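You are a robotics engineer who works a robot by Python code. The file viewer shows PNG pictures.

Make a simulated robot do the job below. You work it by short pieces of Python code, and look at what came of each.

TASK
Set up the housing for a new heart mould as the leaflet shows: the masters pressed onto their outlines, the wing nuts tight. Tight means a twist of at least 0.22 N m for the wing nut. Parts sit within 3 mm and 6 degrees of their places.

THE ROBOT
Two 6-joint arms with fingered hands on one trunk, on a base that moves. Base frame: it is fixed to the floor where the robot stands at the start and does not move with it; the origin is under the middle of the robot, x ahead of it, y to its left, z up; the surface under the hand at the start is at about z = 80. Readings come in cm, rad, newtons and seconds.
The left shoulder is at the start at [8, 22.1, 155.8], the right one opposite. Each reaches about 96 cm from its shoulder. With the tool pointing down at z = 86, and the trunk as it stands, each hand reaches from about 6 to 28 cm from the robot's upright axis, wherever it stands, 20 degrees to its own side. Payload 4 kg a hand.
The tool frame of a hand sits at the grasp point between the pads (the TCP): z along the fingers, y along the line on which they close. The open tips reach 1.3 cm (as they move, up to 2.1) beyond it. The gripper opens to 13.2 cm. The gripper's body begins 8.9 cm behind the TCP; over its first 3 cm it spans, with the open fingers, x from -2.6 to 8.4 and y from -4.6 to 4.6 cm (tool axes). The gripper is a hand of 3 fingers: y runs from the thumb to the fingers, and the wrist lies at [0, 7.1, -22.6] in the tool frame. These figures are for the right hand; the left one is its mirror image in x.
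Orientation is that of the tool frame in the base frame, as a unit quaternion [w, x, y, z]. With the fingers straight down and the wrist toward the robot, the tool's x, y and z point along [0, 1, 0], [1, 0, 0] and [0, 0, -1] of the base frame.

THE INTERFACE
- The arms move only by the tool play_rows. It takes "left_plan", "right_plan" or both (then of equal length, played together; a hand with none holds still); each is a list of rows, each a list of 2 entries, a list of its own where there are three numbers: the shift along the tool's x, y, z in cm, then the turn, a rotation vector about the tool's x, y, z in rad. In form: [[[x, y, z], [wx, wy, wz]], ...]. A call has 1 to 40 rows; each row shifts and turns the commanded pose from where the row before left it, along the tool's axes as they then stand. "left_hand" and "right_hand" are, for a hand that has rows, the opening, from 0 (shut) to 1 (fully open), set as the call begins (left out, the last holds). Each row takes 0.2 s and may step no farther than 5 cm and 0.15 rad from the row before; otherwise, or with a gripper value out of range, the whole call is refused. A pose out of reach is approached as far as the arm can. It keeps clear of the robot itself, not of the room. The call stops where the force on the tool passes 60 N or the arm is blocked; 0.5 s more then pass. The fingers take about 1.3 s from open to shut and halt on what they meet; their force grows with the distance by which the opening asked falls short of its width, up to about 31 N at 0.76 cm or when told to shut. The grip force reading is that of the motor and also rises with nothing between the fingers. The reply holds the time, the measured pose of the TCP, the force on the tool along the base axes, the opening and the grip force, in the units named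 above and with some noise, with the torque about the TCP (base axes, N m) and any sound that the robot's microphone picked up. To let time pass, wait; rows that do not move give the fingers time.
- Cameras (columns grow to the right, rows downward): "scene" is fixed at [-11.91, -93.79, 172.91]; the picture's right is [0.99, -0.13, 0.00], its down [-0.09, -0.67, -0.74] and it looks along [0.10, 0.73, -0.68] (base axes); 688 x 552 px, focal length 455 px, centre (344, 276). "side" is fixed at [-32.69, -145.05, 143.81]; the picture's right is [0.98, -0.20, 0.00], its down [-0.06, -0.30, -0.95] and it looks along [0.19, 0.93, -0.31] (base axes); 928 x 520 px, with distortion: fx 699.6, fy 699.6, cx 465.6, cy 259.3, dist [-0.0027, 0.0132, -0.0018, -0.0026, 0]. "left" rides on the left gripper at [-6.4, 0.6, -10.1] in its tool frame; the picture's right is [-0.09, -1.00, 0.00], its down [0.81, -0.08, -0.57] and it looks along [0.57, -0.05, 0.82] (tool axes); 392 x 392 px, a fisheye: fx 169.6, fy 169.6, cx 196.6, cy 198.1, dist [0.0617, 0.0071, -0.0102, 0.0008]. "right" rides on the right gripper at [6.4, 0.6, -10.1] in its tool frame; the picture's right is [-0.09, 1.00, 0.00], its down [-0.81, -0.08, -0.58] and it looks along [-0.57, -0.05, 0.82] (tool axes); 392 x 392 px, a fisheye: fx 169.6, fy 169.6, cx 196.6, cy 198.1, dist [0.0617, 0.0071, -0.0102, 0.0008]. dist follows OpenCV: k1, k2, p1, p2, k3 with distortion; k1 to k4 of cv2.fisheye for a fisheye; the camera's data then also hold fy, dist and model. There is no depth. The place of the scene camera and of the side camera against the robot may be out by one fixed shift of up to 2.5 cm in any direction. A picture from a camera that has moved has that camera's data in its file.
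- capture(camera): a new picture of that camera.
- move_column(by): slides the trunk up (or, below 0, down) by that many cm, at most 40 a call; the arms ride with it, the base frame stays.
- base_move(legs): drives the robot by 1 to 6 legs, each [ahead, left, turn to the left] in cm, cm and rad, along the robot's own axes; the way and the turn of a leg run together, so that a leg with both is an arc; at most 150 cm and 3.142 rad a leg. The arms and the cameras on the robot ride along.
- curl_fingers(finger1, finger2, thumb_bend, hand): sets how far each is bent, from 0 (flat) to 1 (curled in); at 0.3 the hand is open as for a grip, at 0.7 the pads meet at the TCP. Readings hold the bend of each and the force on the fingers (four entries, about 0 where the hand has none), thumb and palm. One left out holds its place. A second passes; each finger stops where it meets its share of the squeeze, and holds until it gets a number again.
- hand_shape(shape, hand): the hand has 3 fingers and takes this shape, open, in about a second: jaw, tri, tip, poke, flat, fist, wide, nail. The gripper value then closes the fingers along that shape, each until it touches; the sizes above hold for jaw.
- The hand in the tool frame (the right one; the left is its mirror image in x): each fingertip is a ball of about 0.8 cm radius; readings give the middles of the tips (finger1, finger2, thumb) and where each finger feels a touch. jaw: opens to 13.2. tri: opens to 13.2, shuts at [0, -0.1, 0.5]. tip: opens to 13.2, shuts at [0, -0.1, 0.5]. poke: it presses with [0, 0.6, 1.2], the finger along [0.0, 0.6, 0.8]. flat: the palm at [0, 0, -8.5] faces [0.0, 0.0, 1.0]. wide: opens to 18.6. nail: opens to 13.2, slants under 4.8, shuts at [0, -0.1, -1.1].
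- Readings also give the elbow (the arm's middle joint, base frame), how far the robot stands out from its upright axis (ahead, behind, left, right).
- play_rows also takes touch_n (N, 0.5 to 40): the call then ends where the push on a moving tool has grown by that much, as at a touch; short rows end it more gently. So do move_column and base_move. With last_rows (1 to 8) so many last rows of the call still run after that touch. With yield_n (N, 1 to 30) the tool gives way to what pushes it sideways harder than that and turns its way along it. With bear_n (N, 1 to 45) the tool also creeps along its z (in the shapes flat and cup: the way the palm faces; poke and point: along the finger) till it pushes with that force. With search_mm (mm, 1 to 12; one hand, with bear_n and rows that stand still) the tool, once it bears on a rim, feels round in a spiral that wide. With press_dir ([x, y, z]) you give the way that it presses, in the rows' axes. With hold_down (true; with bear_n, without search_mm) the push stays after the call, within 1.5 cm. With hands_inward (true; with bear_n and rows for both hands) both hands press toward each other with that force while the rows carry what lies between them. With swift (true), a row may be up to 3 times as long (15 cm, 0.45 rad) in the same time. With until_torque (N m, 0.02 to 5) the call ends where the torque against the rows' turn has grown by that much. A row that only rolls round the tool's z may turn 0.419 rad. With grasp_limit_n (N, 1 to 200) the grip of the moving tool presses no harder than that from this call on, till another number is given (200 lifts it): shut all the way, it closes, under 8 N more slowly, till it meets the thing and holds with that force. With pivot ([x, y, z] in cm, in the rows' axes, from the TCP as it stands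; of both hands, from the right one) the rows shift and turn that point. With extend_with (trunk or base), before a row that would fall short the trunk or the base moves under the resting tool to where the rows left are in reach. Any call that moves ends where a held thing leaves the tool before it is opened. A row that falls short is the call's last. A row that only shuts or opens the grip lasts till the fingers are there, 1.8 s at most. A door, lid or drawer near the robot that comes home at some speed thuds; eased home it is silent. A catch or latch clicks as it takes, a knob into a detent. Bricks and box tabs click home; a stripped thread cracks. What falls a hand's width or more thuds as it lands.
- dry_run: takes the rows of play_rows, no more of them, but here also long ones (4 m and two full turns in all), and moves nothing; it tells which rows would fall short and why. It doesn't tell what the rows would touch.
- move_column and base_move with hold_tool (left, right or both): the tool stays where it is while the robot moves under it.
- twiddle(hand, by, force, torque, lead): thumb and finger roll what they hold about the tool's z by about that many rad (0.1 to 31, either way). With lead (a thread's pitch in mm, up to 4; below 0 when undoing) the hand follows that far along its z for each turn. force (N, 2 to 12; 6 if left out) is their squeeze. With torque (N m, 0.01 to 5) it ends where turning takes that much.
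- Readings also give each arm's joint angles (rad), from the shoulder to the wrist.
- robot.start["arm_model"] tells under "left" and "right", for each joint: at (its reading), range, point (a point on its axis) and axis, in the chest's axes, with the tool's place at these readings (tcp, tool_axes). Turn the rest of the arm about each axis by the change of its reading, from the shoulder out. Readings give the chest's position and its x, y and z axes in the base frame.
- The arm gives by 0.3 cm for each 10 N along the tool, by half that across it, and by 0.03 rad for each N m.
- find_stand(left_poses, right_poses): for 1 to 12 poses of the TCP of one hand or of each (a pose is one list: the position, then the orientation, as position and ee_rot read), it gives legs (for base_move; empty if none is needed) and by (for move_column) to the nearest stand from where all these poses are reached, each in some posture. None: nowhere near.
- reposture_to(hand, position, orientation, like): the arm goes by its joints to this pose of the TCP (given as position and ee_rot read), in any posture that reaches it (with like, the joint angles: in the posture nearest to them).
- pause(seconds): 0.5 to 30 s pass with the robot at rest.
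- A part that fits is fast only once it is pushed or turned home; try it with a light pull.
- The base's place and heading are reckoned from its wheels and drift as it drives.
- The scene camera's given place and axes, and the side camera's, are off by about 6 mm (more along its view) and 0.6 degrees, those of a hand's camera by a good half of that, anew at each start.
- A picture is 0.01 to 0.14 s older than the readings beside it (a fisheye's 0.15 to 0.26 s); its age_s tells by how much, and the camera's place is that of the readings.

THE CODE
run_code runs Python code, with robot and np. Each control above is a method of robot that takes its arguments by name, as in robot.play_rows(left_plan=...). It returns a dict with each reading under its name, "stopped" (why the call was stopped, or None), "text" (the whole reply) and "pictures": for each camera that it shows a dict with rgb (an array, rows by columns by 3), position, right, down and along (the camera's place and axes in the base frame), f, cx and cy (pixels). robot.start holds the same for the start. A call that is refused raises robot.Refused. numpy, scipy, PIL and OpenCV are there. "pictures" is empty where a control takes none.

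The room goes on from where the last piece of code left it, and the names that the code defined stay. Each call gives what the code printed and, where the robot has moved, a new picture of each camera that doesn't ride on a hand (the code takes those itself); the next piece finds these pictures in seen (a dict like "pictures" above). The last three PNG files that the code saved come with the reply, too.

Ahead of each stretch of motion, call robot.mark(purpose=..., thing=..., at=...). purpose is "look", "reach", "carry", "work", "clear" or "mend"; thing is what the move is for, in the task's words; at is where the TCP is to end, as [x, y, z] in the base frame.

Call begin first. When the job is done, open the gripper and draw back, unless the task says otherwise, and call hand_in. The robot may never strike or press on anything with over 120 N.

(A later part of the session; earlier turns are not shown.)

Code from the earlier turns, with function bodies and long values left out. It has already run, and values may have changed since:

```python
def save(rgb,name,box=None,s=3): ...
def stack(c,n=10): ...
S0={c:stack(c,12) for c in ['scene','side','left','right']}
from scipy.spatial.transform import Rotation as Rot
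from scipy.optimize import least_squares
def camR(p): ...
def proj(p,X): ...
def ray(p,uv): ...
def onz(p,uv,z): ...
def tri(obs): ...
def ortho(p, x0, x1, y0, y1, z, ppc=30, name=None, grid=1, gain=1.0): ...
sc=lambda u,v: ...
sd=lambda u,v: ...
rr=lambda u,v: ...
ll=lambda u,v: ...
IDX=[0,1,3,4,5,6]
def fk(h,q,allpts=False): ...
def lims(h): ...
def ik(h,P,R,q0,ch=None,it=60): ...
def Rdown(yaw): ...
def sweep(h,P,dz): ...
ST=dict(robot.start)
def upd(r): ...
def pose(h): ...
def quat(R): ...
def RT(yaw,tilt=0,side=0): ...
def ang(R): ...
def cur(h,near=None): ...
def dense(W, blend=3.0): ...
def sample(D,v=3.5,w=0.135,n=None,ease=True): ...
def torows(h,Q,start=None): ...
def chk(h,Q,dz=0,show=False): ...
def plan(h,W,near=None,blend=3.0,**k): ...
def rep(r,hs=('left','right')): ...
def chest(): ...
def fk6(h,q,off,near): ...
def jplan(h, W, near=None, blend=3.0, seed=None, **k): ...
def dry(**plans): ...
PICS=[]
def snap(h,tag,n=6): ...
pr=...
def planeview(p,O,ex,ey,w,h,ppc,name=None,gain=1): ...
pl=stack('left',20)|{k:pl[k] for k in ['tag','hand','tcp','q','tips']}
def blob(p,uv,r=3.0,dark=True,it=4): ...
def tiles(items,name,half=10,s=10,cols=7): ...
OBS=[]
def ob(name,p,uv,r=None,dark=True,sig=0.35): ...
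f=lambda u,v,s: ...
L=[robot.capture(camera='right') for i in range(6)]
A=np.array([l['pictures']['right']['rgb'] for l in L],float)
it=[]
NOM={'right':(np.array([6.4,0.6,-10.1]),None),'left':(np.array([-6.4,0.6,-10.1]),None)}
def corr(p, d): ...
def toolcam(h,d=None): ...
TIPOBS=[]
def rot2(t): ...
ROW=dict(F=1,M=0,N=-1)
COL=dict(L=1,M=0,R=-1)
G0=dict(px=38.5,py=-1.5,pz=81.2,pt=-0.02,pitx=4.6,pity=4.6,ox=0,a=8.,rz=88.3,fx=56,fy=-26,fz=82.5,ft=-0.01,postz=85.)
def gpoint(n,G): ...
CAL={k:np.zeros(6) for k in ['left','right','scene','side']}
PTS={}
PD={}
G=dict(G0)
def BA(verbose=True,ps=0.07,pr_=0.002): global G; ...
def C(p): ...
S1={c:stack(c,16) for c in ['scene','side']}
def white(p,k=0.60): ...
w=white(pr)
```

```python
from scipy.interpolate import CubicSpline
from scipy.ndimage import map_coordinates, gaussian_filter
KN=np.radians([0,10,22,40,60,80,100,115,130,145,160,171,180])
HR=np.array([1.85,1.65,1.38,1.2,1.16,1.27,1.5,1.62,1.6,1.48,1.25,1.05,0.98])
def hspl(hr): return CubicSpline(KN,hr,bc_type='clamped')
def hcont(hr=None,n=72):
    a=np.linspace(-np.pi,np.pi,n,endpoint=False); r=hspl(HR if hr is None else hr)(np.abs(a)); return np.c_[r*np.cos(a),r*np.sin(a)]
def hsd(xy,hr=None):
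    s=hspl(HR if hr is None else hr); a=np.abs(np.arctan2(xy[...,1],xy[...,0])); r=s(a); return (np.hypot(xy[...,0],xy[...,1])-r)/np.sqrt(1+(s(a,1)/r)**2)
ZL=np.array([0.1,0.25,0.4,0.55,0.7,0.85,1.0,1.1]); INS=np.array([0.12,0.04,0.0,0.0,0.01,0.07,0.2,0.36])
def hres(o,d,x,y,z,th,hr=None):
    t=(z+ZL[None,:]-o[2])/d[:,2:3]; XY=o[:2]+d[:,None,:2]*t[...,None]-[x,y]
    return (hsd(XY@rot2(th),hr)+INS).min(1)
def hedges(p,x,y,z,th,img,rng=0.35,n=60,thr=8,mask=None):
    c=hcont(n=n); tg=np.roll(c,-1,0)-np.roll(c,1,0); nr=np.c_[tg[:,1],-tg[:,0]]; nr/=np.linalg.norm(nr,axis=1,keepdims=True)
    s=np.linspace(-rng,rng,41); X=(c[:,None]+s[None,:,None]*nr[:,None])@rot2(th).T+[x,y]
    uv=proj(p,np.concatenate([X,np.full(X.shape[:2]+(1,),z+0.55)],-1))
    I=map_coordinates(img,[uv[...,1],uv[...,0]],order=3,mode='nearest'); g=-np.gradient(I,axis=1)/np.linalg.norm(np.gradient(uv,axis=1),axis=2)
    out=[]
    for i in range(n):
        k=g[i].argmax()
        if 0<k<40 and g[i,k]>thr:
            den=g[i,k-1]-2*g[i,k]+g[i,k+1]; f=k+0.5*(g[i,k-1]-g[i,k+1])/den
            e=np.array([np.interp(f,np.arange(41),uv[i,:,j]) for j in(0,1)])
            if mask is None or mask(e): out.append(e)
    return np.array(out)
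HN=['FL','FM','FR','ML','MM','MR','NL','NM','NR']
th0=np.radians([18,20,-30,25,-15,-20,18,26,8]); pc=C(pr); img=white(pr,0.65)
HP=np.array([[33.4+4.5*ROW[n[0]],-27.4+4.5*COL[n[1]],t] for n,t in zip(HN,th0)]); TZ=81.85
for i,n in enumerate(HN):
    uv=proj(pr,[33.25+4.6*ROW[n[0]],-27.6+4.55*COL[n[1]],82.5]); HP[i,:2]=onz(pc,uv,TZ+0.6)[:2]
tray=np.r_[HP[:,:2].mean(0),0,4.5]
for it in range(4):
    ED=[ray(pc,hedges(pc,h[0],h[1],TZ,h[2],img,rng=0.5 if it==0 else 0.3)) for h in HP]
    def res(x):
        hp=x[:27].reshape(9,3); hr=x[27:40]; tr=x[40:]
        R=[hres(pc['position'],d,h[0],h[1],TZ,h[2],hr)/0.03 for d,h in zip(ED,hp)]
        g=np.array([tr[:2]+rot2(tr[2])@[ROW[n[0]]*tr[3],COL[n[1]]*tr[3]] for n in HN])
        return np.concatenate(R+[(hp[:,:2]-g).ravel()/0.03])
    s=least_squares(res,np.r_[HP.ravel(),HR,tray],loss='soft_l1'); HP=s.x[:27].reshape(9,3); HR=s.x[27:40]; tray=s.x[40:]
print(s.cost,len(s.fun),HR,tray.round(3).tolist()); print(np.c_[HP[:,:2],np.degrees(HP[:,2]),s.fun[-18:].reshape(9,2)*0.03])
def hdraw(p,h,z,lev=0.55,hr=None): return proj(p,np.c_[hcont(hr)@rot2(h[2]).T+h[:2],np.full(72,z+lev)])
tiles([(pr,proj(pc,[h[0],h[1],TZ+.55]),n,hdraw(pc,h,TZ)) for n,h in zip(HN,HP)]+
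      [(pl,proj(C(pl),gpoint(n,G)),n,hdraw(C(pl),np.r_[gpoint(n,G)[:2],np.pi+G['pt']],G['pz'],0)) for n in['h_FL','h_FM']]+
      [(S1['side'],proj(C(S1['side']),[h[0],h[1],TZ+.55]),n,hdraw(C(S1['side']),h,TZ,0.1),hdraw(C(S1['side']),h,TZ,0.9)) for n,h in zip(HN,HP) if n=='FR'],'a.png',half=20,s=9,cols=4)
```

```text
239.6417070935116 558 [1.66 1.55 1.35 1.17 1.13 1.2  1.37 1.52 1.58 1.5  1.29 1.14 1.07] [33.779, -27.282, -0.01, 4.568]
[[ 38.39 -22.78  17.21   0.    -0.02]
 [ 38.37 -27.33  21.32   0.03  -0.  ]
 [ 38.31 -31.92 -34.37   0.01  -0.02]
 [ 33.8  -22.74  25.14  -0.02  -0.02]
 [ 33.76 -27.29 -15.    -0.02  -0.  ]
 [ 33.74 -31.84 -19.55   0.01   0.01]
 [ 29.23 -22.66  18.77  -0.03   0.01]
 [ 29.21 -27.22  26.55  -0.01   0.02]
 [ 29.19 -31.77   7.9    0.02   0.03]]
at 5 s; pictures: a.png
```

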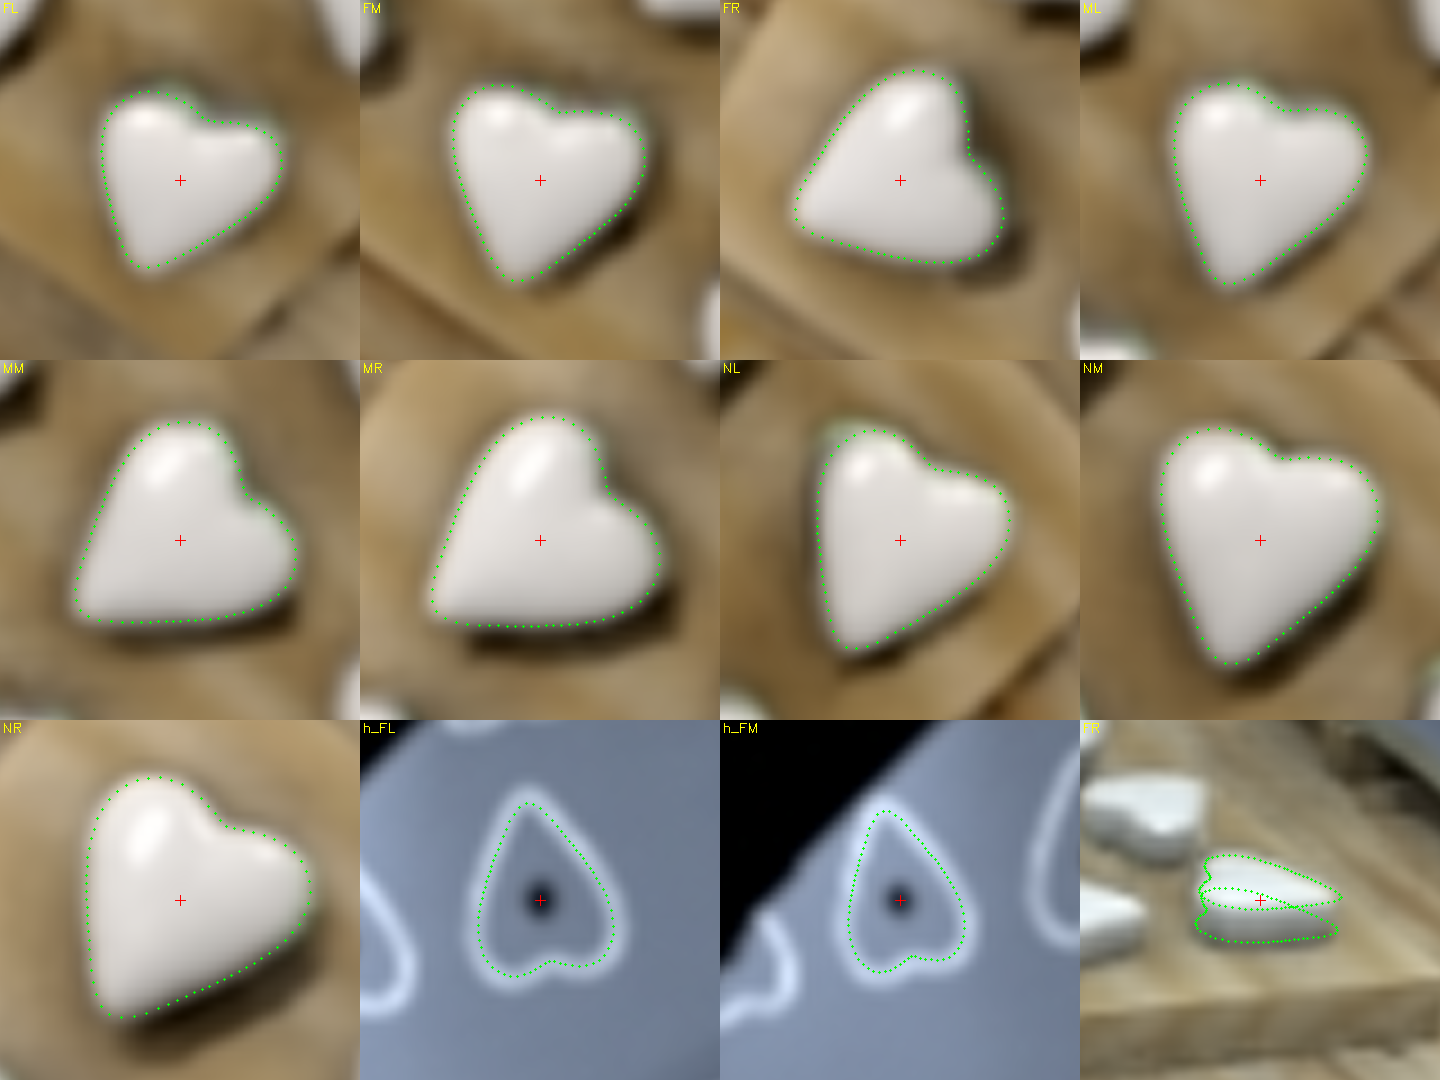

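```python
HC=hcont(HR+0.04,360)
def cdist(pt,h=(0,0,0)):
    c=HC@rot2(h[2]).T+h[:2]; return np.linalg.norm(c-pt,axis=1).min()
def contact(lat,sgn,phi):
    # ball centre coming along the closing line; phi = tool y heading in the heart frame
    y=np.array([np.cos(phi),np.sin(phi)]); x=np.array([-y[1],y[0]])
    for s in np.arange(4,0,-0.01):
        pt=sgn*s*y+lat*x
        if cdist(pt)<=0.8:
            k=np.linalg.norm(HC-pt,axis=1).argmin(); n=(pt-HC[k]); n/=np.linalg.norm(n)
            return s,np.degrees(np.arctan2(n@x,sgn*n@y))
for phi in [-50,-55,-60,-65]:
    for lat in [-0.2,-0.1,0,0.1]:
        print(phi,lat,np.array([contact(lat,-1,np.radians(phi)),contact(lat+1.2,1,np.radians(phi)),contact(lat-1.2,1,np.radians(phi))]).ravel())
def margin(h,w,dz=0,seed=None):
    q=np.array(ST[h+'_joint angles'])[IDX]; c=cur(h) if seed is None else cur(h,seed); off=c[:3]-fk(h,q)[0]+[0,0,dz]; w=np.r_[w,np.zeros(6-len(w))]
    for s in np.linspace(0,1,16)[1:]:
        m=c+(w-c)*s; q,ok=ik(h,m[:3],RT(*m[3:]),q,off)
    L=lims(h); return ok,np.minimum(q-L[:,0],L[:,1]-q)
for n,h in zip(HN,HP):
    print(n,[margin('right',[h[0],h[1],z,np.degrees(h[2])-57])[1][[2,4,5]] for z in(83.7,87)],[margin('right',[h[0],h[1],z,np.degrees(h[2])+57])[1][[2,4,5]] for z in(83.7,87)])
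for n in HN:
    g=gpoint('h_'+n,G); print(n,[margin('right',[g[0],g[1],z,121.5])[1][[2,4,5]] for z in(83.7,87)],[margin('right',[g[0],g[1],z,-124.5])[1][[2,4,5]] for z in(83.7,87)])
```

```text
-50 -0.2 [  2.4   -8.33   2.02   5.27   1.63 -25.8 ]
-50 -0.1 [  2.41  -3.14   2.01   7.88   1.68 -23.39]
-50 0 [  2.41  -0.     2.    10.43   1.72 -21.14]
-50 0.1 [  2.41   3.14   1.97  15.6    1.76 -18.75]
-55 -0.2 [  2.4   -4.28   1.95   4.56   1.69 -24.41]
-55 -0.1 [  2.41  -1.11   1.94   7.26   1.73 -22.49]
-55 0 [  2.41   2.02   1.92   9.99   1.77 -20.42]
-55 0.1 [  2.4    7.22   1.9   12.68   1.8  -18.46]
-60 -0.2 [  2.4   -2.26   1.88   6.22   1.74 -25.43]
-60 -0.1 [  2.4    0.87   1.87   9.13   1.78 -21.64]
-60 0 [  2.39   6.08   1.85  12.03   1.82 -17.81]
-60 0.1 [  2.38   9.25   1.83  12.54   1.85 -16.07]
-65 -0.2 [  2.38   1.68   1.82  11.51   1.79 -24.65]
-65 -0.1 [  2.38   4.81   1.8   10.96   1.84 -20.65]
-65 0 [  2.37   7.97   1.78  11.98   1.87 -19.15]
-65 0.1 [  2.35  11.23   1.75  15.11   1.9  -15.58]
FL [array([1.24, 0.08, 2.43]), array([ 1.11, -0.02,  2.39])] [array([1.15, 0.34, 1.94]), array([1.02, 0.26, 1.88])]
FM [array([1.25, 0.03, 2.61]), array([ 1.15, -0.07,  2.58])] [array([1.12, 0.46, 1.78]), array([0.99, 0.38, 1.71])]
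FR [array([1.19, 0.32, 1.96]), array([1.07, 0.24, 1.9 ])] [array([1.24, 0.1 , 2.4 ]), array([1.15, 0.  , 2.35])]
ML [array([1.13, 0.03, 2.56]), array([ 1.  , -0.06,  2.53])] [array([1.02, 0.4 , 1.87]), array([0.89, 0.32, 1.81])]
MM [array([1.08, 0.2 , 2.15]), array([0.96, 0.12, 2.1 ])] [array([1.1 , 0.16, 2.24]), array([0.97, 0.07, 2.19])]
MR [array([1.12, 0.17, 2.21]), array([1.  , 0.08, 2.16])] [array([1.12, 0.19, 2.17]), array([0.99, 0.1 , 2.12])]
NL [array([1.01, 0.06, 2.5 ]), array([ 0.89, -0.03,  2.46])] [array([0.94, 0.33, 1.99]), array([0.82, 0.25, 1.94])]
NM [array([ 1.04, -0.  ,  2.77]), array([ 0.92, -0.1 ,  2.75])] [array([0.91, 0.53, 1.76]), array([0.79, 0.45, 1.7 ])]
NR [array([1.07, 0.01, 2.65]), array([ 0.95, -0.08,  2.63])] [array([0.95, 0.45, 1.83]), array([0.83, 0.38, 1.77])]
FL [array([0.96, 0.53, 1.81]), array([1.12, 0.43, 1.74])] [array([1.26, 1.3 , 0.48]), array([1.13, 1.2 , 0.43])]
FM [array([1.1 , 0.54, 1.74]), array([1.25, 0.46, 1.66])] [array([1.2 , 1.25, 0.62]), array([1.07, 1.16, 0.56])]
FR [array([1.21, 0.58, 1.66]), array([1.19, 0.5 , 1.59])] [array([1.14, 1.19, 0.76]), array([1.02, 1.1 , 0.7 ])]
ML [array([1.09, 0.45, 1.85]), array([1.24, 0.36, 1.78])] [array([1.16, 1.32, 0.37]), array([1.03, 1.22, 0.32])]
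MM [array([1.22, 0.48, 1.78]), array([1.18, 0.39, 1.71])] [array([1.09, 1.28, 0.53]), array([0.96, 1.19, 0.47])]
MR [array([1.21, 0.52, 1.71]), array([1.08, 0.44, 1.64])] [array([1.04, 1.22, 0.7 ]), array([0.92, 1.14, 0.64])]
NL [array([1.19, 0.38, 1.91]), array([1.2 , 0.3 , 1.84])] [array([1.07, 1.35, 0.23]), array([0.95, 1.25, 0.2 ])]
NM [array([1.22, 0.41, 1.84]), array([1.09, 0.33, 1.78])] [array([1.  , 1.32, 0.41]), array([0.88, 1.23, 0.37])]
NR [array([1.12, 0.46, 1.78]), array([1.  , 0.38, 1.71])] [array([0.96, 1.27, 0.62]), array([0.83, 1.19, 0.56])]
at 5 s; pictures: none, as the robot has not moved
```

```python
import itertools
PHI=62.; OFF=np.array([0.12,-0.235])
def grasp(h):
    yaw=np.degrees(h[2])+PHI; R=Rdown(yaw); return np.r_[h[:2]+R[:2,:2]@OFF,yaw]
def balls(h,w=3.5):
    g=grasp(h); R=Rdown(g[2])[:2,:2]; s=w/2+0.8
    return [g[:2]+R@v for v in([1.2,s-.05],[-1.2,s-.05],[0,-s-.05])]
CL=np.full((9,9),9.)
for i in range(9):
    for j in range(9):
        if i!=j: CL[i,j]=min(cdist(b,HP[j]) for b in balls(HP[i]))-0.8
print(np.minimum(CL,2))
rem=list(range(9)); order=[]
while rem:
    sc_=[min([CL[i,j] for j in rem if j!=i]+[9]) for i in rem]; k=int(np.argmax(sc_)); order.append(rem.pop(k)); print(HN[order[-1]],round(sc_[k],2))
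PP=np.array([np.r_[gpoint('h_'+n,G)[:2],np.pi+G['pt']] for n in HN])
for w in(2.6,3.0,3.3): print(w,[round(min([min(cdist(b,PP[j]) for b in balls(PP[i],w))-0.8 for j in range(i)]+[9]),2) for i in range(9)])
```

```text
[[ 2.   -0.23  2.    1.96  2.    2.    2.    2.    2.  ]
 [-0.01  2.   -0.58  2.    2.    2.    2.    2.    2.  ]
 [ 2.    0.62  2.    2.    2.   -0.03  2.    2.    2.  ]
 [ 1.66  2.    2.    2.   -0.61  2.    1.63  2.    2.  ]
 [ 1.86  0.06  2.   -0.18  2.    0.89  2.    1.28  1.43]
 [ 2.    2.    0.18  2.    0.22  2.    2.    2.    1.04]
 [ 2.    2.    2.    1.4   2.    2.    2.   -0.2   2.  ]
 [ 2.    2.    2.    2.    1.88  2.    0.2   2.   -0.39]
 [ 2.    2.    2.    2.    1.49  1.13  2.   -0.39  2.  ]]
MR 0.18
FR 0.62
FM -0.01
FL 1.96
MM -0.18
ML 1.63
NL -0.2
NM -0.39
NR 9
2.6 [9, np.float64(0.36), np.float64(0.36), np.float64(1.66), np.float64(0.36), np.float64(0.36), np.float64(1.66), np.float64(0.36), np.float64(0.36)]
3.0 [9, np.float64(0.23), np.float64(0.23), np.float64(1.72), np.float64(0.23), np.float64(0.23), np.float64(1.72), np.float64(0.23), np.float64(0.23)]
3.3 [9, np.float64(0.15), np.float64(0.15), np.float64(1.77), np.float64(0.15), np.float64(0.15), np.float64(1.77), np.float64(0.15), np.float64(0.15)]
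at 5 s; pictures: none, as the robot has not moved
```

```python
def grasp(h,sg=1,phi=62.):
    yaw=np.degrees(h[2])+sg*phi; R=Rdown(yaw); return np.r_[h[:2]+R[:2,:2]@(OFF*[sg,1]),yaw]
def balls(h,w=3.5,sg=1):
    g=grasp(h,sg); R=Rdown(g[2])[:2,:2]; s=w/2+0.8
    return [g[:2]+R@v for v in([1.2,s-.05],[-1.2,s-.05],[0,-s-.05])]
CL={sg:np.array([[9 if i==j else min(cdist(b,HP[j]) for b in balls(HP[i],3.4,sg))-0.8 for j in range(9)] for i in range(9)]) for sg in(1,-1)}
print(np.minimum(CL[-1],2))
from functools import lru_cache
for need in(0.1,0.15,0.2,0.3,0.4):
    @lru_cache(None)
    def best(rem):
        if not rem: return (0,())
        out=(99,())
        for i in rem:
            rest=tuple(j for j in rem if j!=i)
            for sg in(1,-1):
                c=min([CL[sg][i,j] for j in rest]+[9])
                if c>=need:
                    b=best(rest); cost=b[0]+(sg<0)+0.02/c+(0.5 if len(rem)==9 and sg<0 else 0)
                    if cost<out[0]: out=(cost,((HN[i],sg,round(float(c),2)),)+b[1])
        return out
    print(need,best(tuple(range(9))))
for n,h in zip(HN,HP):
    print(n,[margin('right',[h[0],h[1],z,np.degrees(h[2])-62],dz)[1][[2,4,5]] for dz in(0,2.8) for z in(84,87)])
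```

```text
[[ 2.    0.18  2.    0.67  2.    2.    2.    2.    2.  ]
 [ 1.22  2.    0.04  1.68  0.96  2.    2.    2.    2.  ]
 [ 2.   -0.49  2.    2.    2.    1.28  2.    2.    2.  ]
 [ 0.18  1.8   2.    2.    0.32  2.    0.32  2.    2.  ]
 [ 2.    1.45  1.93 -0.38  2.   -0.18  2.    2.    1.92]
 [ 2.    2.    1.36  2.   -0.26  2.    2.    2.    2.  ]
 [ 2.    2.    2.    0.24  2.    2.    2.    0.19  2.  ]
 [ 2.    2.    2.    2.   -0.1   1.98  1.48  2.    0.47]
 [ 2.    2.    2.    2.    2.    0.21  2.    0.63  2.  ]]
0.1 (np.float64(3.299055082877952), (('MR', 1, 0.19), ('FR', 1, 0.61), ('FM', -1, 0.96), ('FL', 1, 1.93), ('ML', -1, 0.32), ('MM', 1, 1.29), ('NM', -1, 0.47), ('NL', 1, 4.23), ('NR', 1, 9.0)))
0.15 (np.float64(3.299055082877952), (('MR', 1, 0.19), ('FR', 1, 0.61), ('FM', -1, 0.96), ('FL', 1, 1.93), ('ML', -1, 0.32), ('MM', 1, 1.29), ('NM', -1, 0.47), ('NL', 1, 4.23), ('NR', 1, 9.0)))
0.2 (99, ())
0.3 (99, ())
0.4 (99, ())
FL [array([1.22, 0.1 , 2.36]), array([1.1 , 0.01, 2.32]), array([1.19, 0.18, 2.4 ]), array([1.21, 0.09, 2.36])]
FM [array([1.26, 0.04, 2.54]), array([ 1.14, -0.05,  2.51]), array([1.15, 0.13, 2.57]), array([1.25, 0.03, 2.54])]
FR [array([1.17, 0.36, 1.89]), array([1.05, 0.29, 1.84]), array([1.24, 0.43, 1.95]), array([1.16, 0.36, 1.89])]
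ML [array([1.11, 0.05, 2.49]), array([ 0.99, -0.04,  2.45]), array([1.22, 0.13, 2.52]), array([1.1 , 0.04, 2.49])]
MM [array([1.06, 0.23, 2.09]), array([0.95, 0.16, 2.04]), array([1.17, 0.31, 2.13]), array([1.05, 0.23, 2.08])]
MR [array([1.1 , 0.2 , 2.14]), array([0.99, 0.12, 2.09]), array([1.22, 0.28, 2.18]), array([1.09, 0.19, 2.14])]
NL [array([0.99, 0.08, 2.43]), array([ 0.88, -0.  ,  2.4 ]), array([1.1 , 0.16, 2.46]), array([0.98, 0.07, 2.43])]
NM [array([1.03, 0.  , 2.7 ]), array([ 0.91, -0.09,  2.67]), array([1.14, 0.08, 2.71]), array([ 1.02, -0.01,  2.69])]
NR [array([1.05, 0.02, 2.58]), array([ 0.94, -0.06,  2.55]), array([1.17, 0.1 , 2.61]), array([1.05, 0.02, 2.58])]
at 5 s; pictures: none, as the robot has not moved
```

```python
SEQ=[('MR',1,'FM'),('FR',1,'FR'),('FM',-1,'FL'),('FL',1,'MM'),('ML',-1,'ML'),('MM',1,'MR'),('NM',-1,'NL'),('NL',1,'NM'),('NR',1,'NR')]
def mv(h,Q,hand=None,show=True,**k):
    rows=torows(h,Q) if isinstance(Q,np.ndarray) else Q
    a={h+'_plan':rows}
    if hand is not None: a[h+'_hand']=float(hand)
    r=upd(robot.play_rows(**a,**k))
    if show: rep(r,[h])
    return r
g=grasp(HP[HN.index('MR')],1); print(g)
robot.mark(purpose='reach',thing='heart master',at=[g[0],g[1],83.8])
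r=upd(robot.move_column(by=2.7)); rep(r); print(r['chest position'],r['trunk travel left (down, up)'])
Q=plan('right',[[g[0],g[1],87.5,g[2],0,0]],near=135); print(chk('right',Q)); 
r=mv('right',Q,hand=3.3/13.2); print(r['text'])
p1=snap('right','pre1',12); save(p1['rgb'],'r.png',s=3)
```

```text
[ 33.49 -31.91  42.45]
t=6.5 stopped=None
 left [ 49.86  22.09 101.92 -89.9    0.13  14.95] F=[-0.3 -0.5 -0.2] T=[-0.01  0.01 -0.01] w=13.17 gf=0.0
 right [ 34.84 -26.12  95.65 135.03   0.06  -0.15] F=[ 0.6  0.4 -1.1] T=[0.   0.03 0.04] w=13.19 gf=0.2
[0.18, -0.1, 158.39] [-83.8, 0.2]
n=14 bad=[] margins=[1.71 0.73 0.59 2.16 0.19 0.89] end=[ 0.16 -0.14  1.52 -0.55 -1.82 -0.92]
t=9.8 stopped=None
 right [ 33.54 -32.01  87.51  42.46   0.09  -0.21] F=[ 0.  -0.9  0. ] T=[ 0.01 -0.03  0.02] w=3.29 gf=0.2
t: 9.8
left_position: [49.86, 22.07, 101.87]
left_ee_rot: [0.001, 0.991, 0.002, 0.13]
left_contact_force: [0.8, -0.4, 0.0]
left_wrist_torque: [0.01, 0.0, 0.02]
left_width: 13.17
left_finger_force: 0.1
left_shape: jaw
left_bend: [0.3, 0.3, 0.3]
left_finger forces: [0.0, 0.0, 0.1, 0.0, 0.1, 0.1]
left_fingertips: [[-1.2, 7.4, 0.53], [1.21, 7.33, 0.5], [-0.03, -7.52, 0.36]]
left_joint angles: [-0.192, -0.044, 0.0, 1.812, -0.735, -1.646, -1.386]
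left_elbow: [10.31, 21.74, 120.7]
right_position: [33.54, -32.01, 87.51]
right_ee_rot: [0.002, 0.403, 0.915, 0.0]
right_contact_force: [0.0, -0.9, 0.0]
right_wrist_torque: [0.01, -0.03, 0.02]
right_width: 3.29
right_finger_force: 0.2
right_shape: jaw
right_bend: [0.61, 0.6, 0.6]
right_finger forces: [0.0, 0.0, 0.1, 0.0, 0.1, 0.0]
right_fingertips: [[1.22, 2.38, 0.52], [-1.2, 2.39, 0.51], [-0.07, -2.55, 0.45]]
right_joint angles: [0.164, -0.15, 0.0, 1.52, -0.548, -1.805, -0.913]
right_elbow: [6.05, -21.36, 120.9]
right joints allow a turn about the tool's z of: [0.524, -1.92]
trunk travel left (down, up): [-83.8, 0.2]
robot x, y, heading: [-0.24, -0.15, -0.0]
stands out: [52.1, 29.0, 30.8, 37.3]
chest position: [0.23, 0.0, 158.46]
chest axes: [[1.0, 0.0, -0.0015], [0.0, 1.0, 0.0002], [0.0015, -0.0002, 1.0]]
at 10 s; pictures: scene, side, r.png
```

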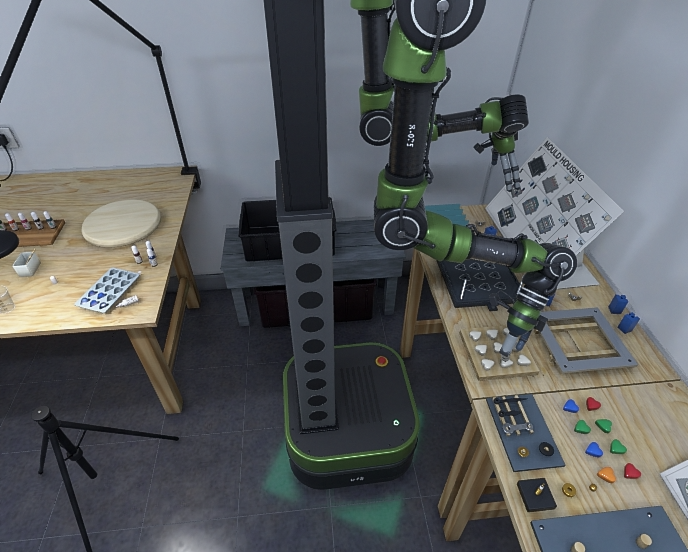

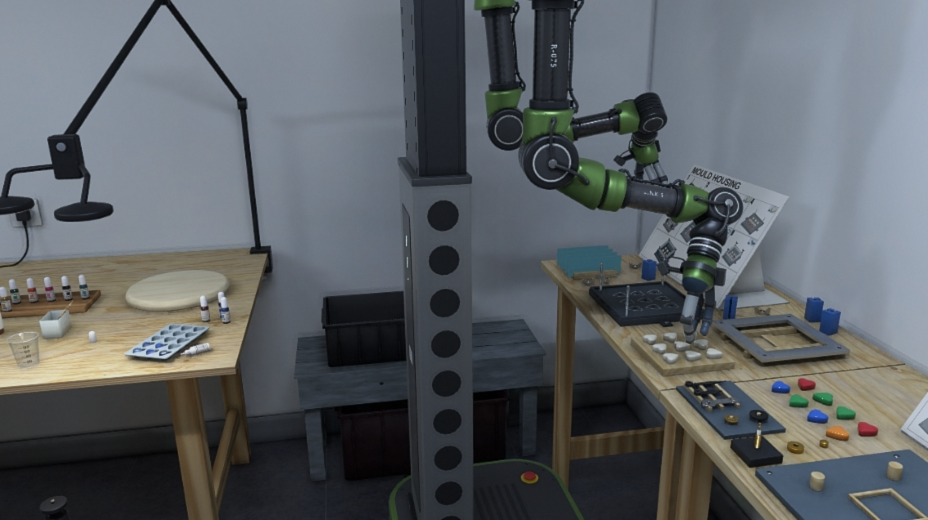

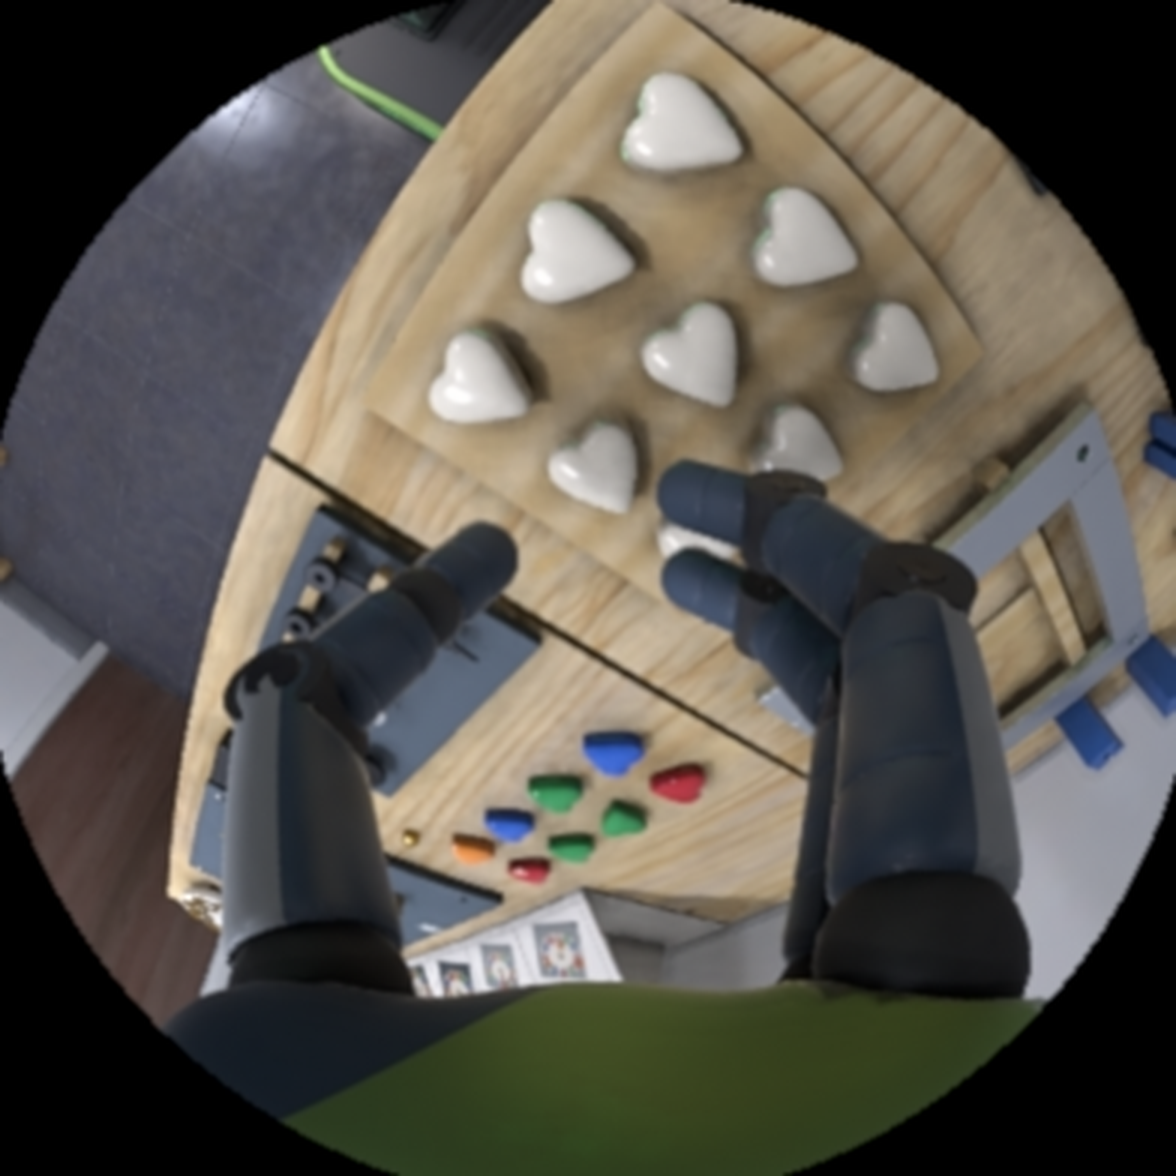

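```python
def hfit(p,h,z,k=0.65,mask=None,its=3,img=None,thr=6):
    pc=C(p) if ('hand' in p or 'tag' in p) and not p.get('done') else p
    img=white(p,k) if img is None else img; h=np.array(h,float)
    for it in range(its):
        e=hedges(pc,h[0],h[1],z,h[2],img,rng=0.55 if it==0 else 0.25,mask=mask,thr=thr); d=ray(pc,e)
        s=least_squares(lambda x:hres(pc['position'],d,x[0],x[1],z,x[2])/0.03,h,loss='cauchy'); h=s.x
    return h,len(e),float(np.median(np.abs(s.fun))*0.03),e
_gp=gpoint
G0.update(tx=33.78,ty=-27.28,tz=82.0,tt=-0.01,tp=4.5); G.update({k:G0[k] for k in G0 if k not in G})
def gpoint(n,G):
    if n.startswith('t_'): return np.r_[np.array([G['tx'],G['ty']])+rot2(G['tt'])@[ROW[n[2]]*G['tp'],COL[n[3]]*G['tp']],G['tz']+0.55]
    return _gp(n,G)
T=[]
for p,names in((pr,HN),(p1,['FL','ML','MM','MR','NL','NM','NR'])):
    for n in names:
        h,ne,e,ed=hfit(p,HP[HN.index(n)],TZ); print(p['tag'],n,h[:2],np.degrees(h[2]).round(1),ne,round(e,3))
        uv=proj(C(p),[h[0],h[1],TZ+.55]); ob('t_'+n,p,uv,sig=0.3)
        if p is p1: T.append((p,uv,n,ed))
ob('f4',p1,None or [0,0]); OBS.pop()
ob('f1',p1,f(1083,453,3),2.2,sig=0.5)
for t,uv in zip(p1['tips'],[f(690,492,3),f(692,578,3),f(486,552,3)]): TIPOBS.append(('right',t,uv,1.5)); T.append((p1,uv,'tip'))
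tiles(T,'a.png',half=25,s=6,cols=5)
BA()
tc=toolcam('right')
for lab,uv,x in[('f1 knuckle',(915,572),1.2+0.9),('f1 dip',(790,487),1.2+0.8),('f1 outer',(975,590),1.5),('f1 base outer',(1028,940),1.5),('th knuckle',(275,670),0.9),('th outer',(225,700),0.3),('th base',(232,960),0.3)]:
    d=ray(tc,f(*uv,3)); print(lab,tc['position']+d*(x-tc['position'][0])/d[0])
```

```text
hearts0 FL [ 38.38 -22.79] 17.9 60 0.014
hearts0 FM [ 38.36 -27.34] 21.4 60 0.011
hearts0 FR [ 38.31 -31.91] -34.4 60 0.016
hearts0 ML [ 33.81 -22.74] 25.1 60 0.015
hearts0 MM [ 33.76 -27.29] -15.0 60 0.013
hearts0 MR [ 33.74 -31.84] -19.6 60 0.013
hearts0 NL [ 29.23 -22.66] 18.9 58 0.02
hearts0 NM [ 29.21 -27.22] 26.6 60 0.014
hearts0 NR [ 29.19 -31.77] 7.9 60 0.014
pre1 FL [ 38.51 -22.66] 19.2 57 0.015
pre1 ML [ 33.88 -22.57] 24.6 60 0.011
pre1 MM [ 33.77 -27.21] -14.5 60 0.02
pre1 MR [ 33.74 -31.84] -19.5 60 0.023
pre1 NL [ 29.21 -22.48] 18.6 60 0.016
pre1 NM [ 29.16 -27.12] 27.0 60 0.028
pre1 NR [ 29.06 -31.77] 7.6 60 0.02
cost 21.774920113353666 n 266
left [ 0.24 -0.1   0.19] [-0.08  0.26 -0.02] +- [0.12 0.11 0.12] [0.26 0.22 0.2 ]
right [0.02 0.29 0.43] [-0.33 -0.03  0.11] +- [0.06 0.07 0.11] [0.18 0.16 0.16]
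scene [-1.28 -0.36  0.2 ] [-0.22 -0.32  0.08] +- [0.73 0.79 0.47] [0.29 0.31 0.23]
side [-1.45  0.17  0.27] [-0.41 -0.24  0.62] +- [0.83 0.85 0.61] [0.26 0.27 0.23]
{'px': '38.572+-0.090', 'py': '-0.734+-0.104', 'pz': '81.928+-0.135', 'pt': '-0.026+-0.005', 'pitx': '4.493+-0.062', 'pity': '4.493+-0.054', 'ox': '-0.019+-0.073', 'a': '8.194+-0.028', 'rz': '88.990+-0.148', 'fx': '55.994+-0.076', 'fy': '-26.681+-0.070', 'fz': '82.424+-0.126', 'ft': '-0.022+-0.003', 'postz': '85.442+-0.142', 'tx': '33.695+-0.077', 'ty': '-27.285+-0.061', 'tz': '82.431+-0.288', 'tt': '-0.014+-0.003', 'tp': '4.449+-0.072'}
nutL [48.2  25.63 80.5 ] [0.09 0.11 0.32]
nutR [ 62.54 -11.68  80.87] [ 1.59  3.76 19.58]
pA [ 54.21 -11.9   85.44] [0.09 0.08 0.14]
pB [ 71.48 -17.24  85.44] [0.13 0.1  0.14]
pC [ 70.39 -23.85  85.44] [0.12 0.1  0.14]
pD [47.79 16.96 85.44] [0.1  0.12 0.14]
scrR [ 38.23 -12.53  81.03] [0.13 0.14 0.2 ]
start [-0.02  0.01 -0.01] [-0.02 -0.01  0.01]
hearts0 [ 0.03  0.03 -0.01] [ 0.   -0.05  0.11]
start [0.01 0.01 0.01] [-0.02  0.    0.01]
leaflet [-0.01  0.02  0.01] [-0.01  0.01 -0.04]
pre1 [-0.01  0.    0.07] [-0.03  0.05 -0.09]
big: []
f1 knuckle [ 2.1   4.78 -4.57]
f1 dip [ 2.    3.97 -1.36]
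f1 outer [ 1.5   6.26 -4.34]
f1 base outer [ 1.5   3.93 -9.29]
th knuckle [ 0.9  -5.37 -4.31]
th outer [ 0.3  -6.88 -4.44]
th base [ 0.3  -4.26 -8.9 ]
at 10 s; pictures: a.png
```

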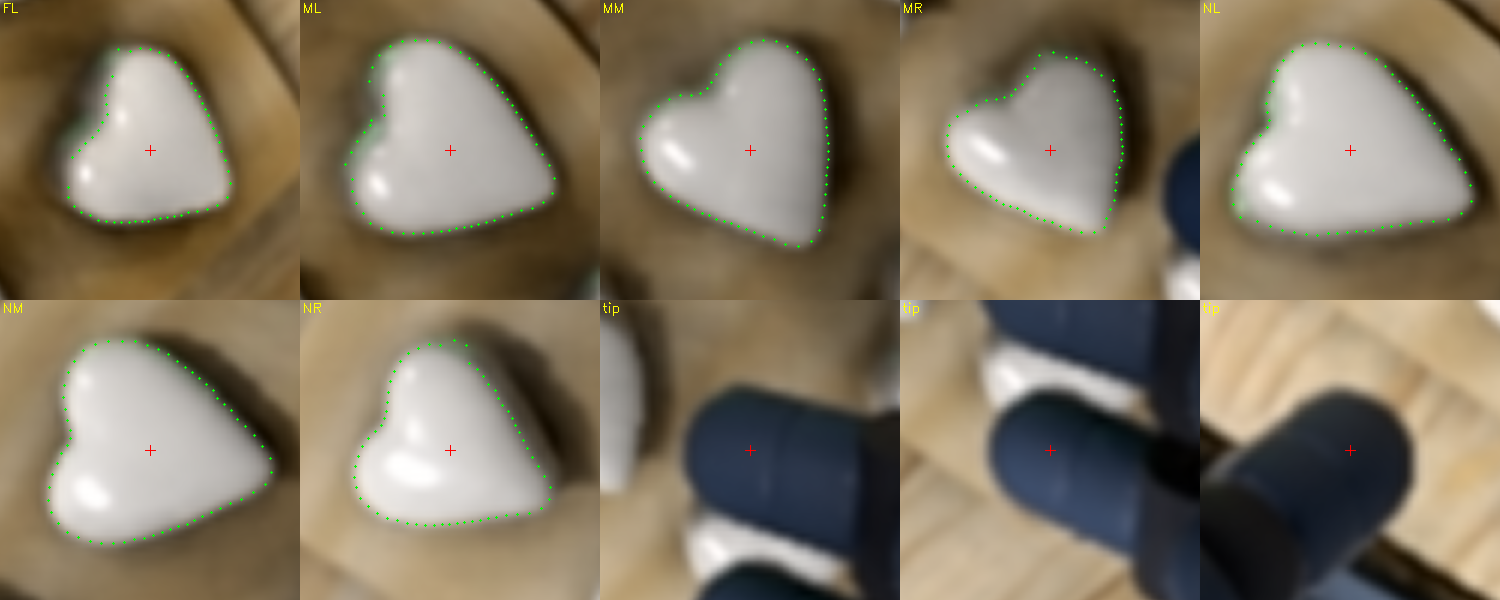

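```python
TZ=82.2
HP=np.array([np.r_[gpoint('t_'+n,G)[:2],h[2]] for n,h in zip(HN,HP)])
HC=hcont(HR+0.04,120)
def hpts(h):
    out=[]
    for z,ins in[(0.6,0),(0.85,0.03),(1.05,0.12)]:
        c=hcont(HR+0.04-ins,120)@rot2(h[2]).T+h[:2]; out.append(np.c_[c,np.full(120,z)])
    return np.vstack(out)
def segd(Pn,a,b):
    t=np.clip((Pn-a)@(b-a)/((b-a)@(b-a)),0,1); return np.linalg.norm(Pn-a-t[:,None]*(b-a),axis=1).min()
GR={}
def gripgeo(phi,lat):
    k=(phi,lat)
    if k not in GR: GR[k]=np.array([contact(lat,-1,np.radians(phi)),contact(lat+1.2,1,np.radians(phi)),contact(lat-1.2,1,np.radians(phi))])
    return GR[k]
def caps(h,phi,lat,gap,sameopen=True,zc=0.9):
    g=gripgeo(phi,lat); a=h[2]+np.radians(phi); y=np.array([np.cos(a),np.sin(a),0]); x=np.array([-y[1],y[0],0]); o=np.r_[h[:2],zc]
    sf=[g[1,0],g[2,0]]
    if sameopen and gap>0: sf=[max(sf)]*2
    out=[]
    for l,s,sg in[(lat,g[0,0]+gap,-1),(lat+1.2,sf[0]+gap,1),(lat-1.2,sf[1]+gap,1)]:
        c=o+l*x+sg*s*y; out.append((c,c+sg*1.6*y+[0,0,1.9]))
    return out
def clr(h,phi,lat,gap,others):
    if not len(others): return 9
    Pn=np.vstack([hpts(o) for o in others]); return min(segd(Pn,a,b) for a,b in caps(h,phi,lat,gap))-0.8
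pp=lambda r,c:np.array([4.5*r,4.5*c,np.pi])
for phi in[30,35,40,45,50,55,62]:
    for lat in[-0.2,0,0.2]:
        g=gripgeo(phi,lat)
        print(phi,lat,g[:,0],g[:,1].round(),'thumb side',[round(clr(pp(0,0),phi,lat,gp,[pp(0,1),pp(1,0),pp(1,1)]),2) for gp in(0,.2)],'finger side',[round(clr(pp(0,0),phi,lat,gp,[pp(0,-1)]),2) for gp in(0,.2)])
```

```text
30 -0.2 [2.35 1.69 2.05] [  3.  27. -37.] thumb side [np.float64(0.67), np.float64(0.63)] finger side [np.float64(0.97), np.float64(0.96)]
30 0 [2.32 1.58 2.19] [ 12.  30. -26.] thumb side [np.float64(0.48), np.float64(0.44)] finger side [np.float64(0.78), np.float64(0.76)]
30 0.2 [2.26 1.45 2.26] [ 20.  33. -17.] thumb side [np.float64(0.31), np.float64(0.26)] finger side [np.float64(0.59), np.float64(0.57)]
35 -0.2 [2.38 1.7  2.06] [ -0.  25. -32.] thumb side [np.float64(0.88), np.float64(0.86)] finger side [np.float64(0.82), np.float64(0.76)]
35 0 [2.36 1.6  2.16] [  8.  27. -23.] thumb side [np.float64(0.68), np.float64(0.66)] finger side [np.float64(0.64), np.float64(0.56)]
35 0.2 [2.31 1.49 2.22] [17. 29. -8.] thumb side [np.float64(0.5), np.float64(0.47)] finger side [np.float64(0.47), np.float64(0.36)]
40 -0.2 [2.39 1.72 2.04] [ -4.  23. -29.] thumb side [np.float64(0.9), np.float64(0.88)] finger side [np.float64(0.68), np.float64(0.58)]
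40 0 [2.39 1.64 2.12] [  4.  24. -13.] thumb side [np.float64(0.89), np.float64(0.88)] finger side [np.float64(0.51), np.float64(0.37)]
40 0.2 [2.35 1.54 2.16] [13. 30. -5.] thumb side [np.float64(0.7), np.float64(0.69)] finger side [np.float64(0.35), np.float64(0.17)]
45 -0.2 [2.4  1.75 2.  ] [ -2.  20. -20.] thumb side [np.float64(0.69), np.float64(0.65)] finger side [np.float64(0.53), np.float64(0.4)]
45 0 [2.4  1.68 2.06] [  6.  25. -12.] thumb side [np.float64(0.88), np.float64(0.84)] finger side [np.float64(0.38), np.float64(0.2)]
45 0.2 [2.38 1.58 2.09] [ 8. 25. -4.] thumb side [np.float64(0.9), np.float64(0.91)] finger side [np.float64(0.24), np.float64(0.0)]
50 -0.2 [2.4  1.79 1.94] [ -6.  16. -19.] thumb side [np.float64(0.48), np.float64(0.42)] finger side [np.float64(0.39), np.float64(0.26)]
50 0 [2.41 1.72 2.  ] [  2.  21. -10.] thumb side [np.float64(0.66), np.float64(0.61)] finger side [np.float64(0.26), np.float64(0.06)]
50 0.2 [2.4  1.63 2.02] [10. 26. -3.] thumb side [np.float64(0.85), np.float64(0.8)] finger side [np.float64(0.14), np.float64(-0.12)]
55 -0.2 [2.38 1.83 1.87] [-10.  13. -18.] thumb side [np.float64(0.29), np.float64(0.21)] finger side [np.float64(0.26), np.float64(0.15)]
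55 0 [2.41 1.77 1.92] [ -2.  22. -10.] thumb side [np.float64(0.45), np.float64(0.38)] finger side [np.float64(0.13), np.float64(-0.03)]
55 0.2 [2.4  1.69 1.95] [ 6. 26. -2.] thumb side [np.float64(0.63), np.float64(0.56)] finger side [np.float64(0.03), np.float64(-0.21)]
62 -0.2 [2.35 1.9  1.77] [-12.  11. -15.] thumb side [np.float64(0.06), np.float64(-0.05)] finger side [np.float64(0.08), np.float64(-0.03)]
62 0 [2.38 1.84 1.82] [ -4.  21. -14.] thumb side [np.float64(0.19), np.float64(0.09)] finger side [np.float64(-0.01), np.float64(-0.13)]
62 0.2 [2.39 1.76 1.85] [-2. 24. -6.] thumb side [np.float64(0.34), np.float64(0.25)] finger side [np.float64(-0.08), np.float64(-0.26)]
at 10 s; pictures: none, as the robot has not moved
```

```python
CAND=[(s*p,s*l) for p,l in[(40,-0.2),(45,-0.2),(50,-0.2),(55,-0.15),(62,-0.05)] for s in(1,-1)]
PP=np.array([np.r_[gpoint('h_'+n,G)[:2],np.pi+G['pt']] for n in HN])
def gpose(h,phi,lat):
    g=gripgeo(phi,lat); yaw=(np.degrees(h[2])+phi+180)%360-180; R=Rdown(yaw)[:2,:2]
    return np.r_[h[:2]+R@[lat,(max(g[1,0],g[2,0])-g[0,0])/2+0.07],yaw]
RODS=np.array([gpoint('rod'+k+'b',G)[:2] for k in['FL','FR','NL','NR']])
def rodclr(g):
    R=Rdown(g[2])[:2,:2]; out=9
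    for v in (RODS-g[:2])@R:
        w=2.4 if v[1]>0 else 1.3; out=min(out,np.hypot(max(abs(v[0])-w,0),max(abs(v[1])-6.9,0))-0.25)
    return out
CP={c:np.array([[9 if i==j else clr(HP[i],*c,0.25,[HP[j]]) for j in range(9)] for i in range(9)]) for c in CAND}
CQ={c:np.array([[9 if i==j else clr(PP[i],*c,0.2,[PP[j]]) for j in range(9)] for i in range(9)]) for c in CAND}
MP={c:[margin('right',np.r_[gpose(HP[i],*c)[:2],84.5,gpose(HP[i],*c)[2]])[1].min() for i in range(9)] for c in CAND}
MQ={c:[min(margin('right',np.r_[gpose(PP[i],*c)[:2],85,gpose(PP[i],*c)[2]])[1].min(),rodclr(gpose(PP[i],*c))/8) for i in range(9)] for c in CAND}
for c in CAND: print(c,np.array(MP[c]),np.array(MQ[c]))
@lru_cache(None)
def best(rem,done):
    if not rem: return (0,())
    row=len(done)//3; out=(1e9,())
    for i in rem:
        rest=tuple(j for j in rem if j!=i)
        for c in CAND:
            a=min([CP[c][i,j] for j in rest]+[9])
            if a<0.08 or MP[c][i]<0.06: continue
            for s_ in range(3*row,3*row+3):
                if s_ in done or MQ[c][s_]<0.12: continue
                b=min([CQ[c][s_,j] for j in done]+[9])
                if b<0.2: continue
                nx=best(rest,tuple(sorted(done+(s_,))))
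                cost=nx[0]+0.1/min(a,.7)**2+0.1/min(b,.7)**2+0.004/min(MP[c][i],.25)**2+0.004/min(MQ[c][s_],.3)**2+abs(abs(c[0])-48)*0.01+(0.3*(HN[i]!='MR' or c[0]<0) if not done else 0)
                if cost<out[0]: out=(cost,((HN[i],c,HN[s_],round(float(a),2),round(float(b),2),round(float(MP[c][i]),2),round(float(MQ[c][s_]),2)),)+nx[1])
    return out
b=best(tuple(range(9)),()); print(b[0]); 
for x in b[1]: print(x)
```

```text
(40, -0.2) [0.25 0.35 0.09 0.3  0.11 0.14 0.25 0.4  0.34] [-0.07  0.11  0.3  -0.21 -0.03  0.19 -0.38 -0.2  -0.03]
(-40, 0.2) [0.07 0.05 0.25 0.04 0.15 0.13 0.06 0.03 0.03] [ 0.48  0.3  -0.03  0.2   0.54  0.24 -0.03  0.24  0.29]
(45, -0.2) [0.29 0.39 0.1  0.34 0.14 0.16 0.28 0.45 0.38] [-0.03  0.24  0.35 -0.03  0.15  0.18 -0.2  -0.01 -0.03]
(-45, 0.2) [0.09 0.06 0.28 0.05 0.18 0.15 0.07 0.03 0.04] [ 0.35  0.24 -0.03  0.18  0.54  0.28 -0.03  0.21  0.3 ]
(50, -0.2) [0.33 0.44 0.12 0.38 0.16 0.19 0.32 0.49 0.42] [-0.03  0.2   0.35  0.14  0.32  0.2  -0.02  0.18 -0.03]
(-50, 0.2) [0.11 0.07 0.32 0.06 0.21 0.18 0.09 0.04 0.05] [ 0.35  0.2  -0.03  0.2   0.53  0.34 -0.03  0.21  0.43]
(55, -0.15) [0.37 0.48 0.14 0.42 0.19 0.22 0.36 0.54 0.47] [-0.03  0.19  0.33  0.31  0.48  0.25  0.16  0.23 -0.03]
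(-55, 0.15) [0.13 0.08 0.36 0.08 0.24 0.21 0.11 0.05 0.06] [ 0.33  0.19 -0.03  0.25  0.52  0.41 -0.03  0.23  0.43]
(62, -0.05) [0.43 0.55 0.18 0.49 0.24 0.27 0.42 0.62 0.54] [ 0.01  0.21  0.3   0.5   0.53  0.35  0.4   0.25 -0.03]
(-62, 0.05) [0.16 0.1  0.42 0.11 0.29 0.26 0.14 0.06 0.08] [ 0.3   0.21  0.01  0.35  0.46  0.5  -0.03  0.25  0.42]
8.05165953839466
('FM', (-55, 0.15), 'FL', 0.5, 9.0, 0.08, 0.33)
('FL', (45, -0.2), 'FM', 1.36, 0.64, 0.29, 0.24)
('MM', (45, -0.2), 'FR', 0.72, 0.64, 0.14, 0.35)
('NM', (-62, 0.05), 'ML', 0.6, 1.22, 0.06, 0.35)
('ML', (45, -0.2), 'MM', 2.45, 0.64, 0.34, 0.15)
('NL', (45, -0.2), 'MR', 3.45, 0.64, 0.28, 0.18)
('MR', (-55, 0.15), 'NR', 0.72, 1.69, 0.21, 0.43)
('NR', (62, -0.05), 'NL', 4.92, 1.89, 0.54, 0.4)
('FR', (-40, 0.2), 'NM', 9.0, 0.57, 0.25, 0.24)
at 10 s; pictures: none, as the robot has not moved
```

```python
for c in CAND: print(c,CP[c].min(1))
@lru_cache(None)
def best(rem,done):
    if not rem: return (0,())
    row=len(done)//3; out=(1e9,())
    for i in rem:
        rest=tuple(j for j in rem if j!=i)
        for c in CAND:
            if not done and (c[0]<0 or HN[i] not in FIRST): continue
            a=min([CP[c][i,j] for j in rest]+[9])
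            if a<0.05 or MP[c][i]<0.05: continue
            for s_ in range(3*row,3*row+3):
                if s_ in done or MQ[c][s_]<0.12: continue
                b=min([CQ[c][s_,j] for j in done]+[9])
                if b<0.2: continue
                nx=best(rest,tuple(sorted(done+(s_,))))
                cost=nx[0]+0.1/min(a,.7)**2+0.1/min(b,.7)**2+0.004/min(MP[c][i],.25)**2+0.004/min(MQ[c][s_],.3)**2+abs(abs(c[0])-48)*0.01
                if cost<out[0]: out=(cost,((HN[i],c,HN[s_],round(float(a),2),round(float(b),2),round(float(MP[c][i]),2),round(float(MQ[c][s_]),2)),)+nx[1])
    return out
for FIRST in(['MR'],['FR','MM','NR','NL','FL']):
    best.cache_clear(); b=best(tuple(range(9)),()); print(b[0]); 
    for x in b[1]: print(x)
```

```text
(40, -0.2) [ 0.13 -0.32 -0.63 -0.28 -0.44 -0.61  0.06 -0.44 -0.01]
(-40, 0.2) [-0.11  0.16 -0.52 -0.46 -0.1   0.05 -0.58 -0.19 -0.5 ]
(45, -0.2) [-0.06 -0.4  -0.49 -0.46 -0.5  -0.6  -0.07 -0.46 -0.15]
(-45, 0.2) [ 0.11  0.37 -0.62 -0.5  -0.23 -0.14 -0.56 -0.2  -0.51]
(50, -0.2) [-0.21 -0.42 -0.29 -0.56 -0.5  -0.52 -0.2  -0.44 -0.26]
(-50, 0.2) [ 0.34  0.6  -0.63 -0.46 -0.32 -0.28 -0.46 -0.21 -0.44]
(55, -0.15) [-0.28 -0.54 -0.12 -0.59 -0.4  -0.35 -0.26 -0.43 -0.38]
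(-55, 0.15) [ 0.51  0.5  -0.58 -0.33 -0.38 -0.35 -0.28 -0.29 -0.28]
(62, -0.05) [-0.32 -0.63  0.11 -0.55 -0.17 -0.04 -0.3  -0.37 -0.42]
(-62, 0.05) [ 0.24  0.14 -0.47 -0.07 -0.48 -0.38  0.03 -0.32  0.  ]
1000000000.0
13.479883682754572
('FL', (40, -0.2), 'FR', 0.13, 9.0, 0.25, 0.3)
('FM', (-55, 0.15), 'FL', 0.5, 4.0, 0.08, 0.33)
('MM', (45, -0.2), 'FM', 0.72, 0.4, 0.14, 0.24)
('NM', (-62, 0.05), 'ML', 0.6, 1.22, 0.06, 0.35)
('ML', (45, -0.2), 'MM', 2.45, 0.64, 0.34, 0.15)
('NL', (45, -0.2), 'MR', 3.45, 0.64, 0.28, 0.18)
('MR', (-55, 0.15), 'NR', 0.72, 1.69, 0.21, 0.43)
('NR', (62, -0.05), 'NL', 4.92, 1.89, 0.54, 0.4)
('FR', (-40, 0.2), 'NM', 9.0, 0.57, 0.25, 0.24)
at 10 s; pictures: none, as the robot has not moved
```

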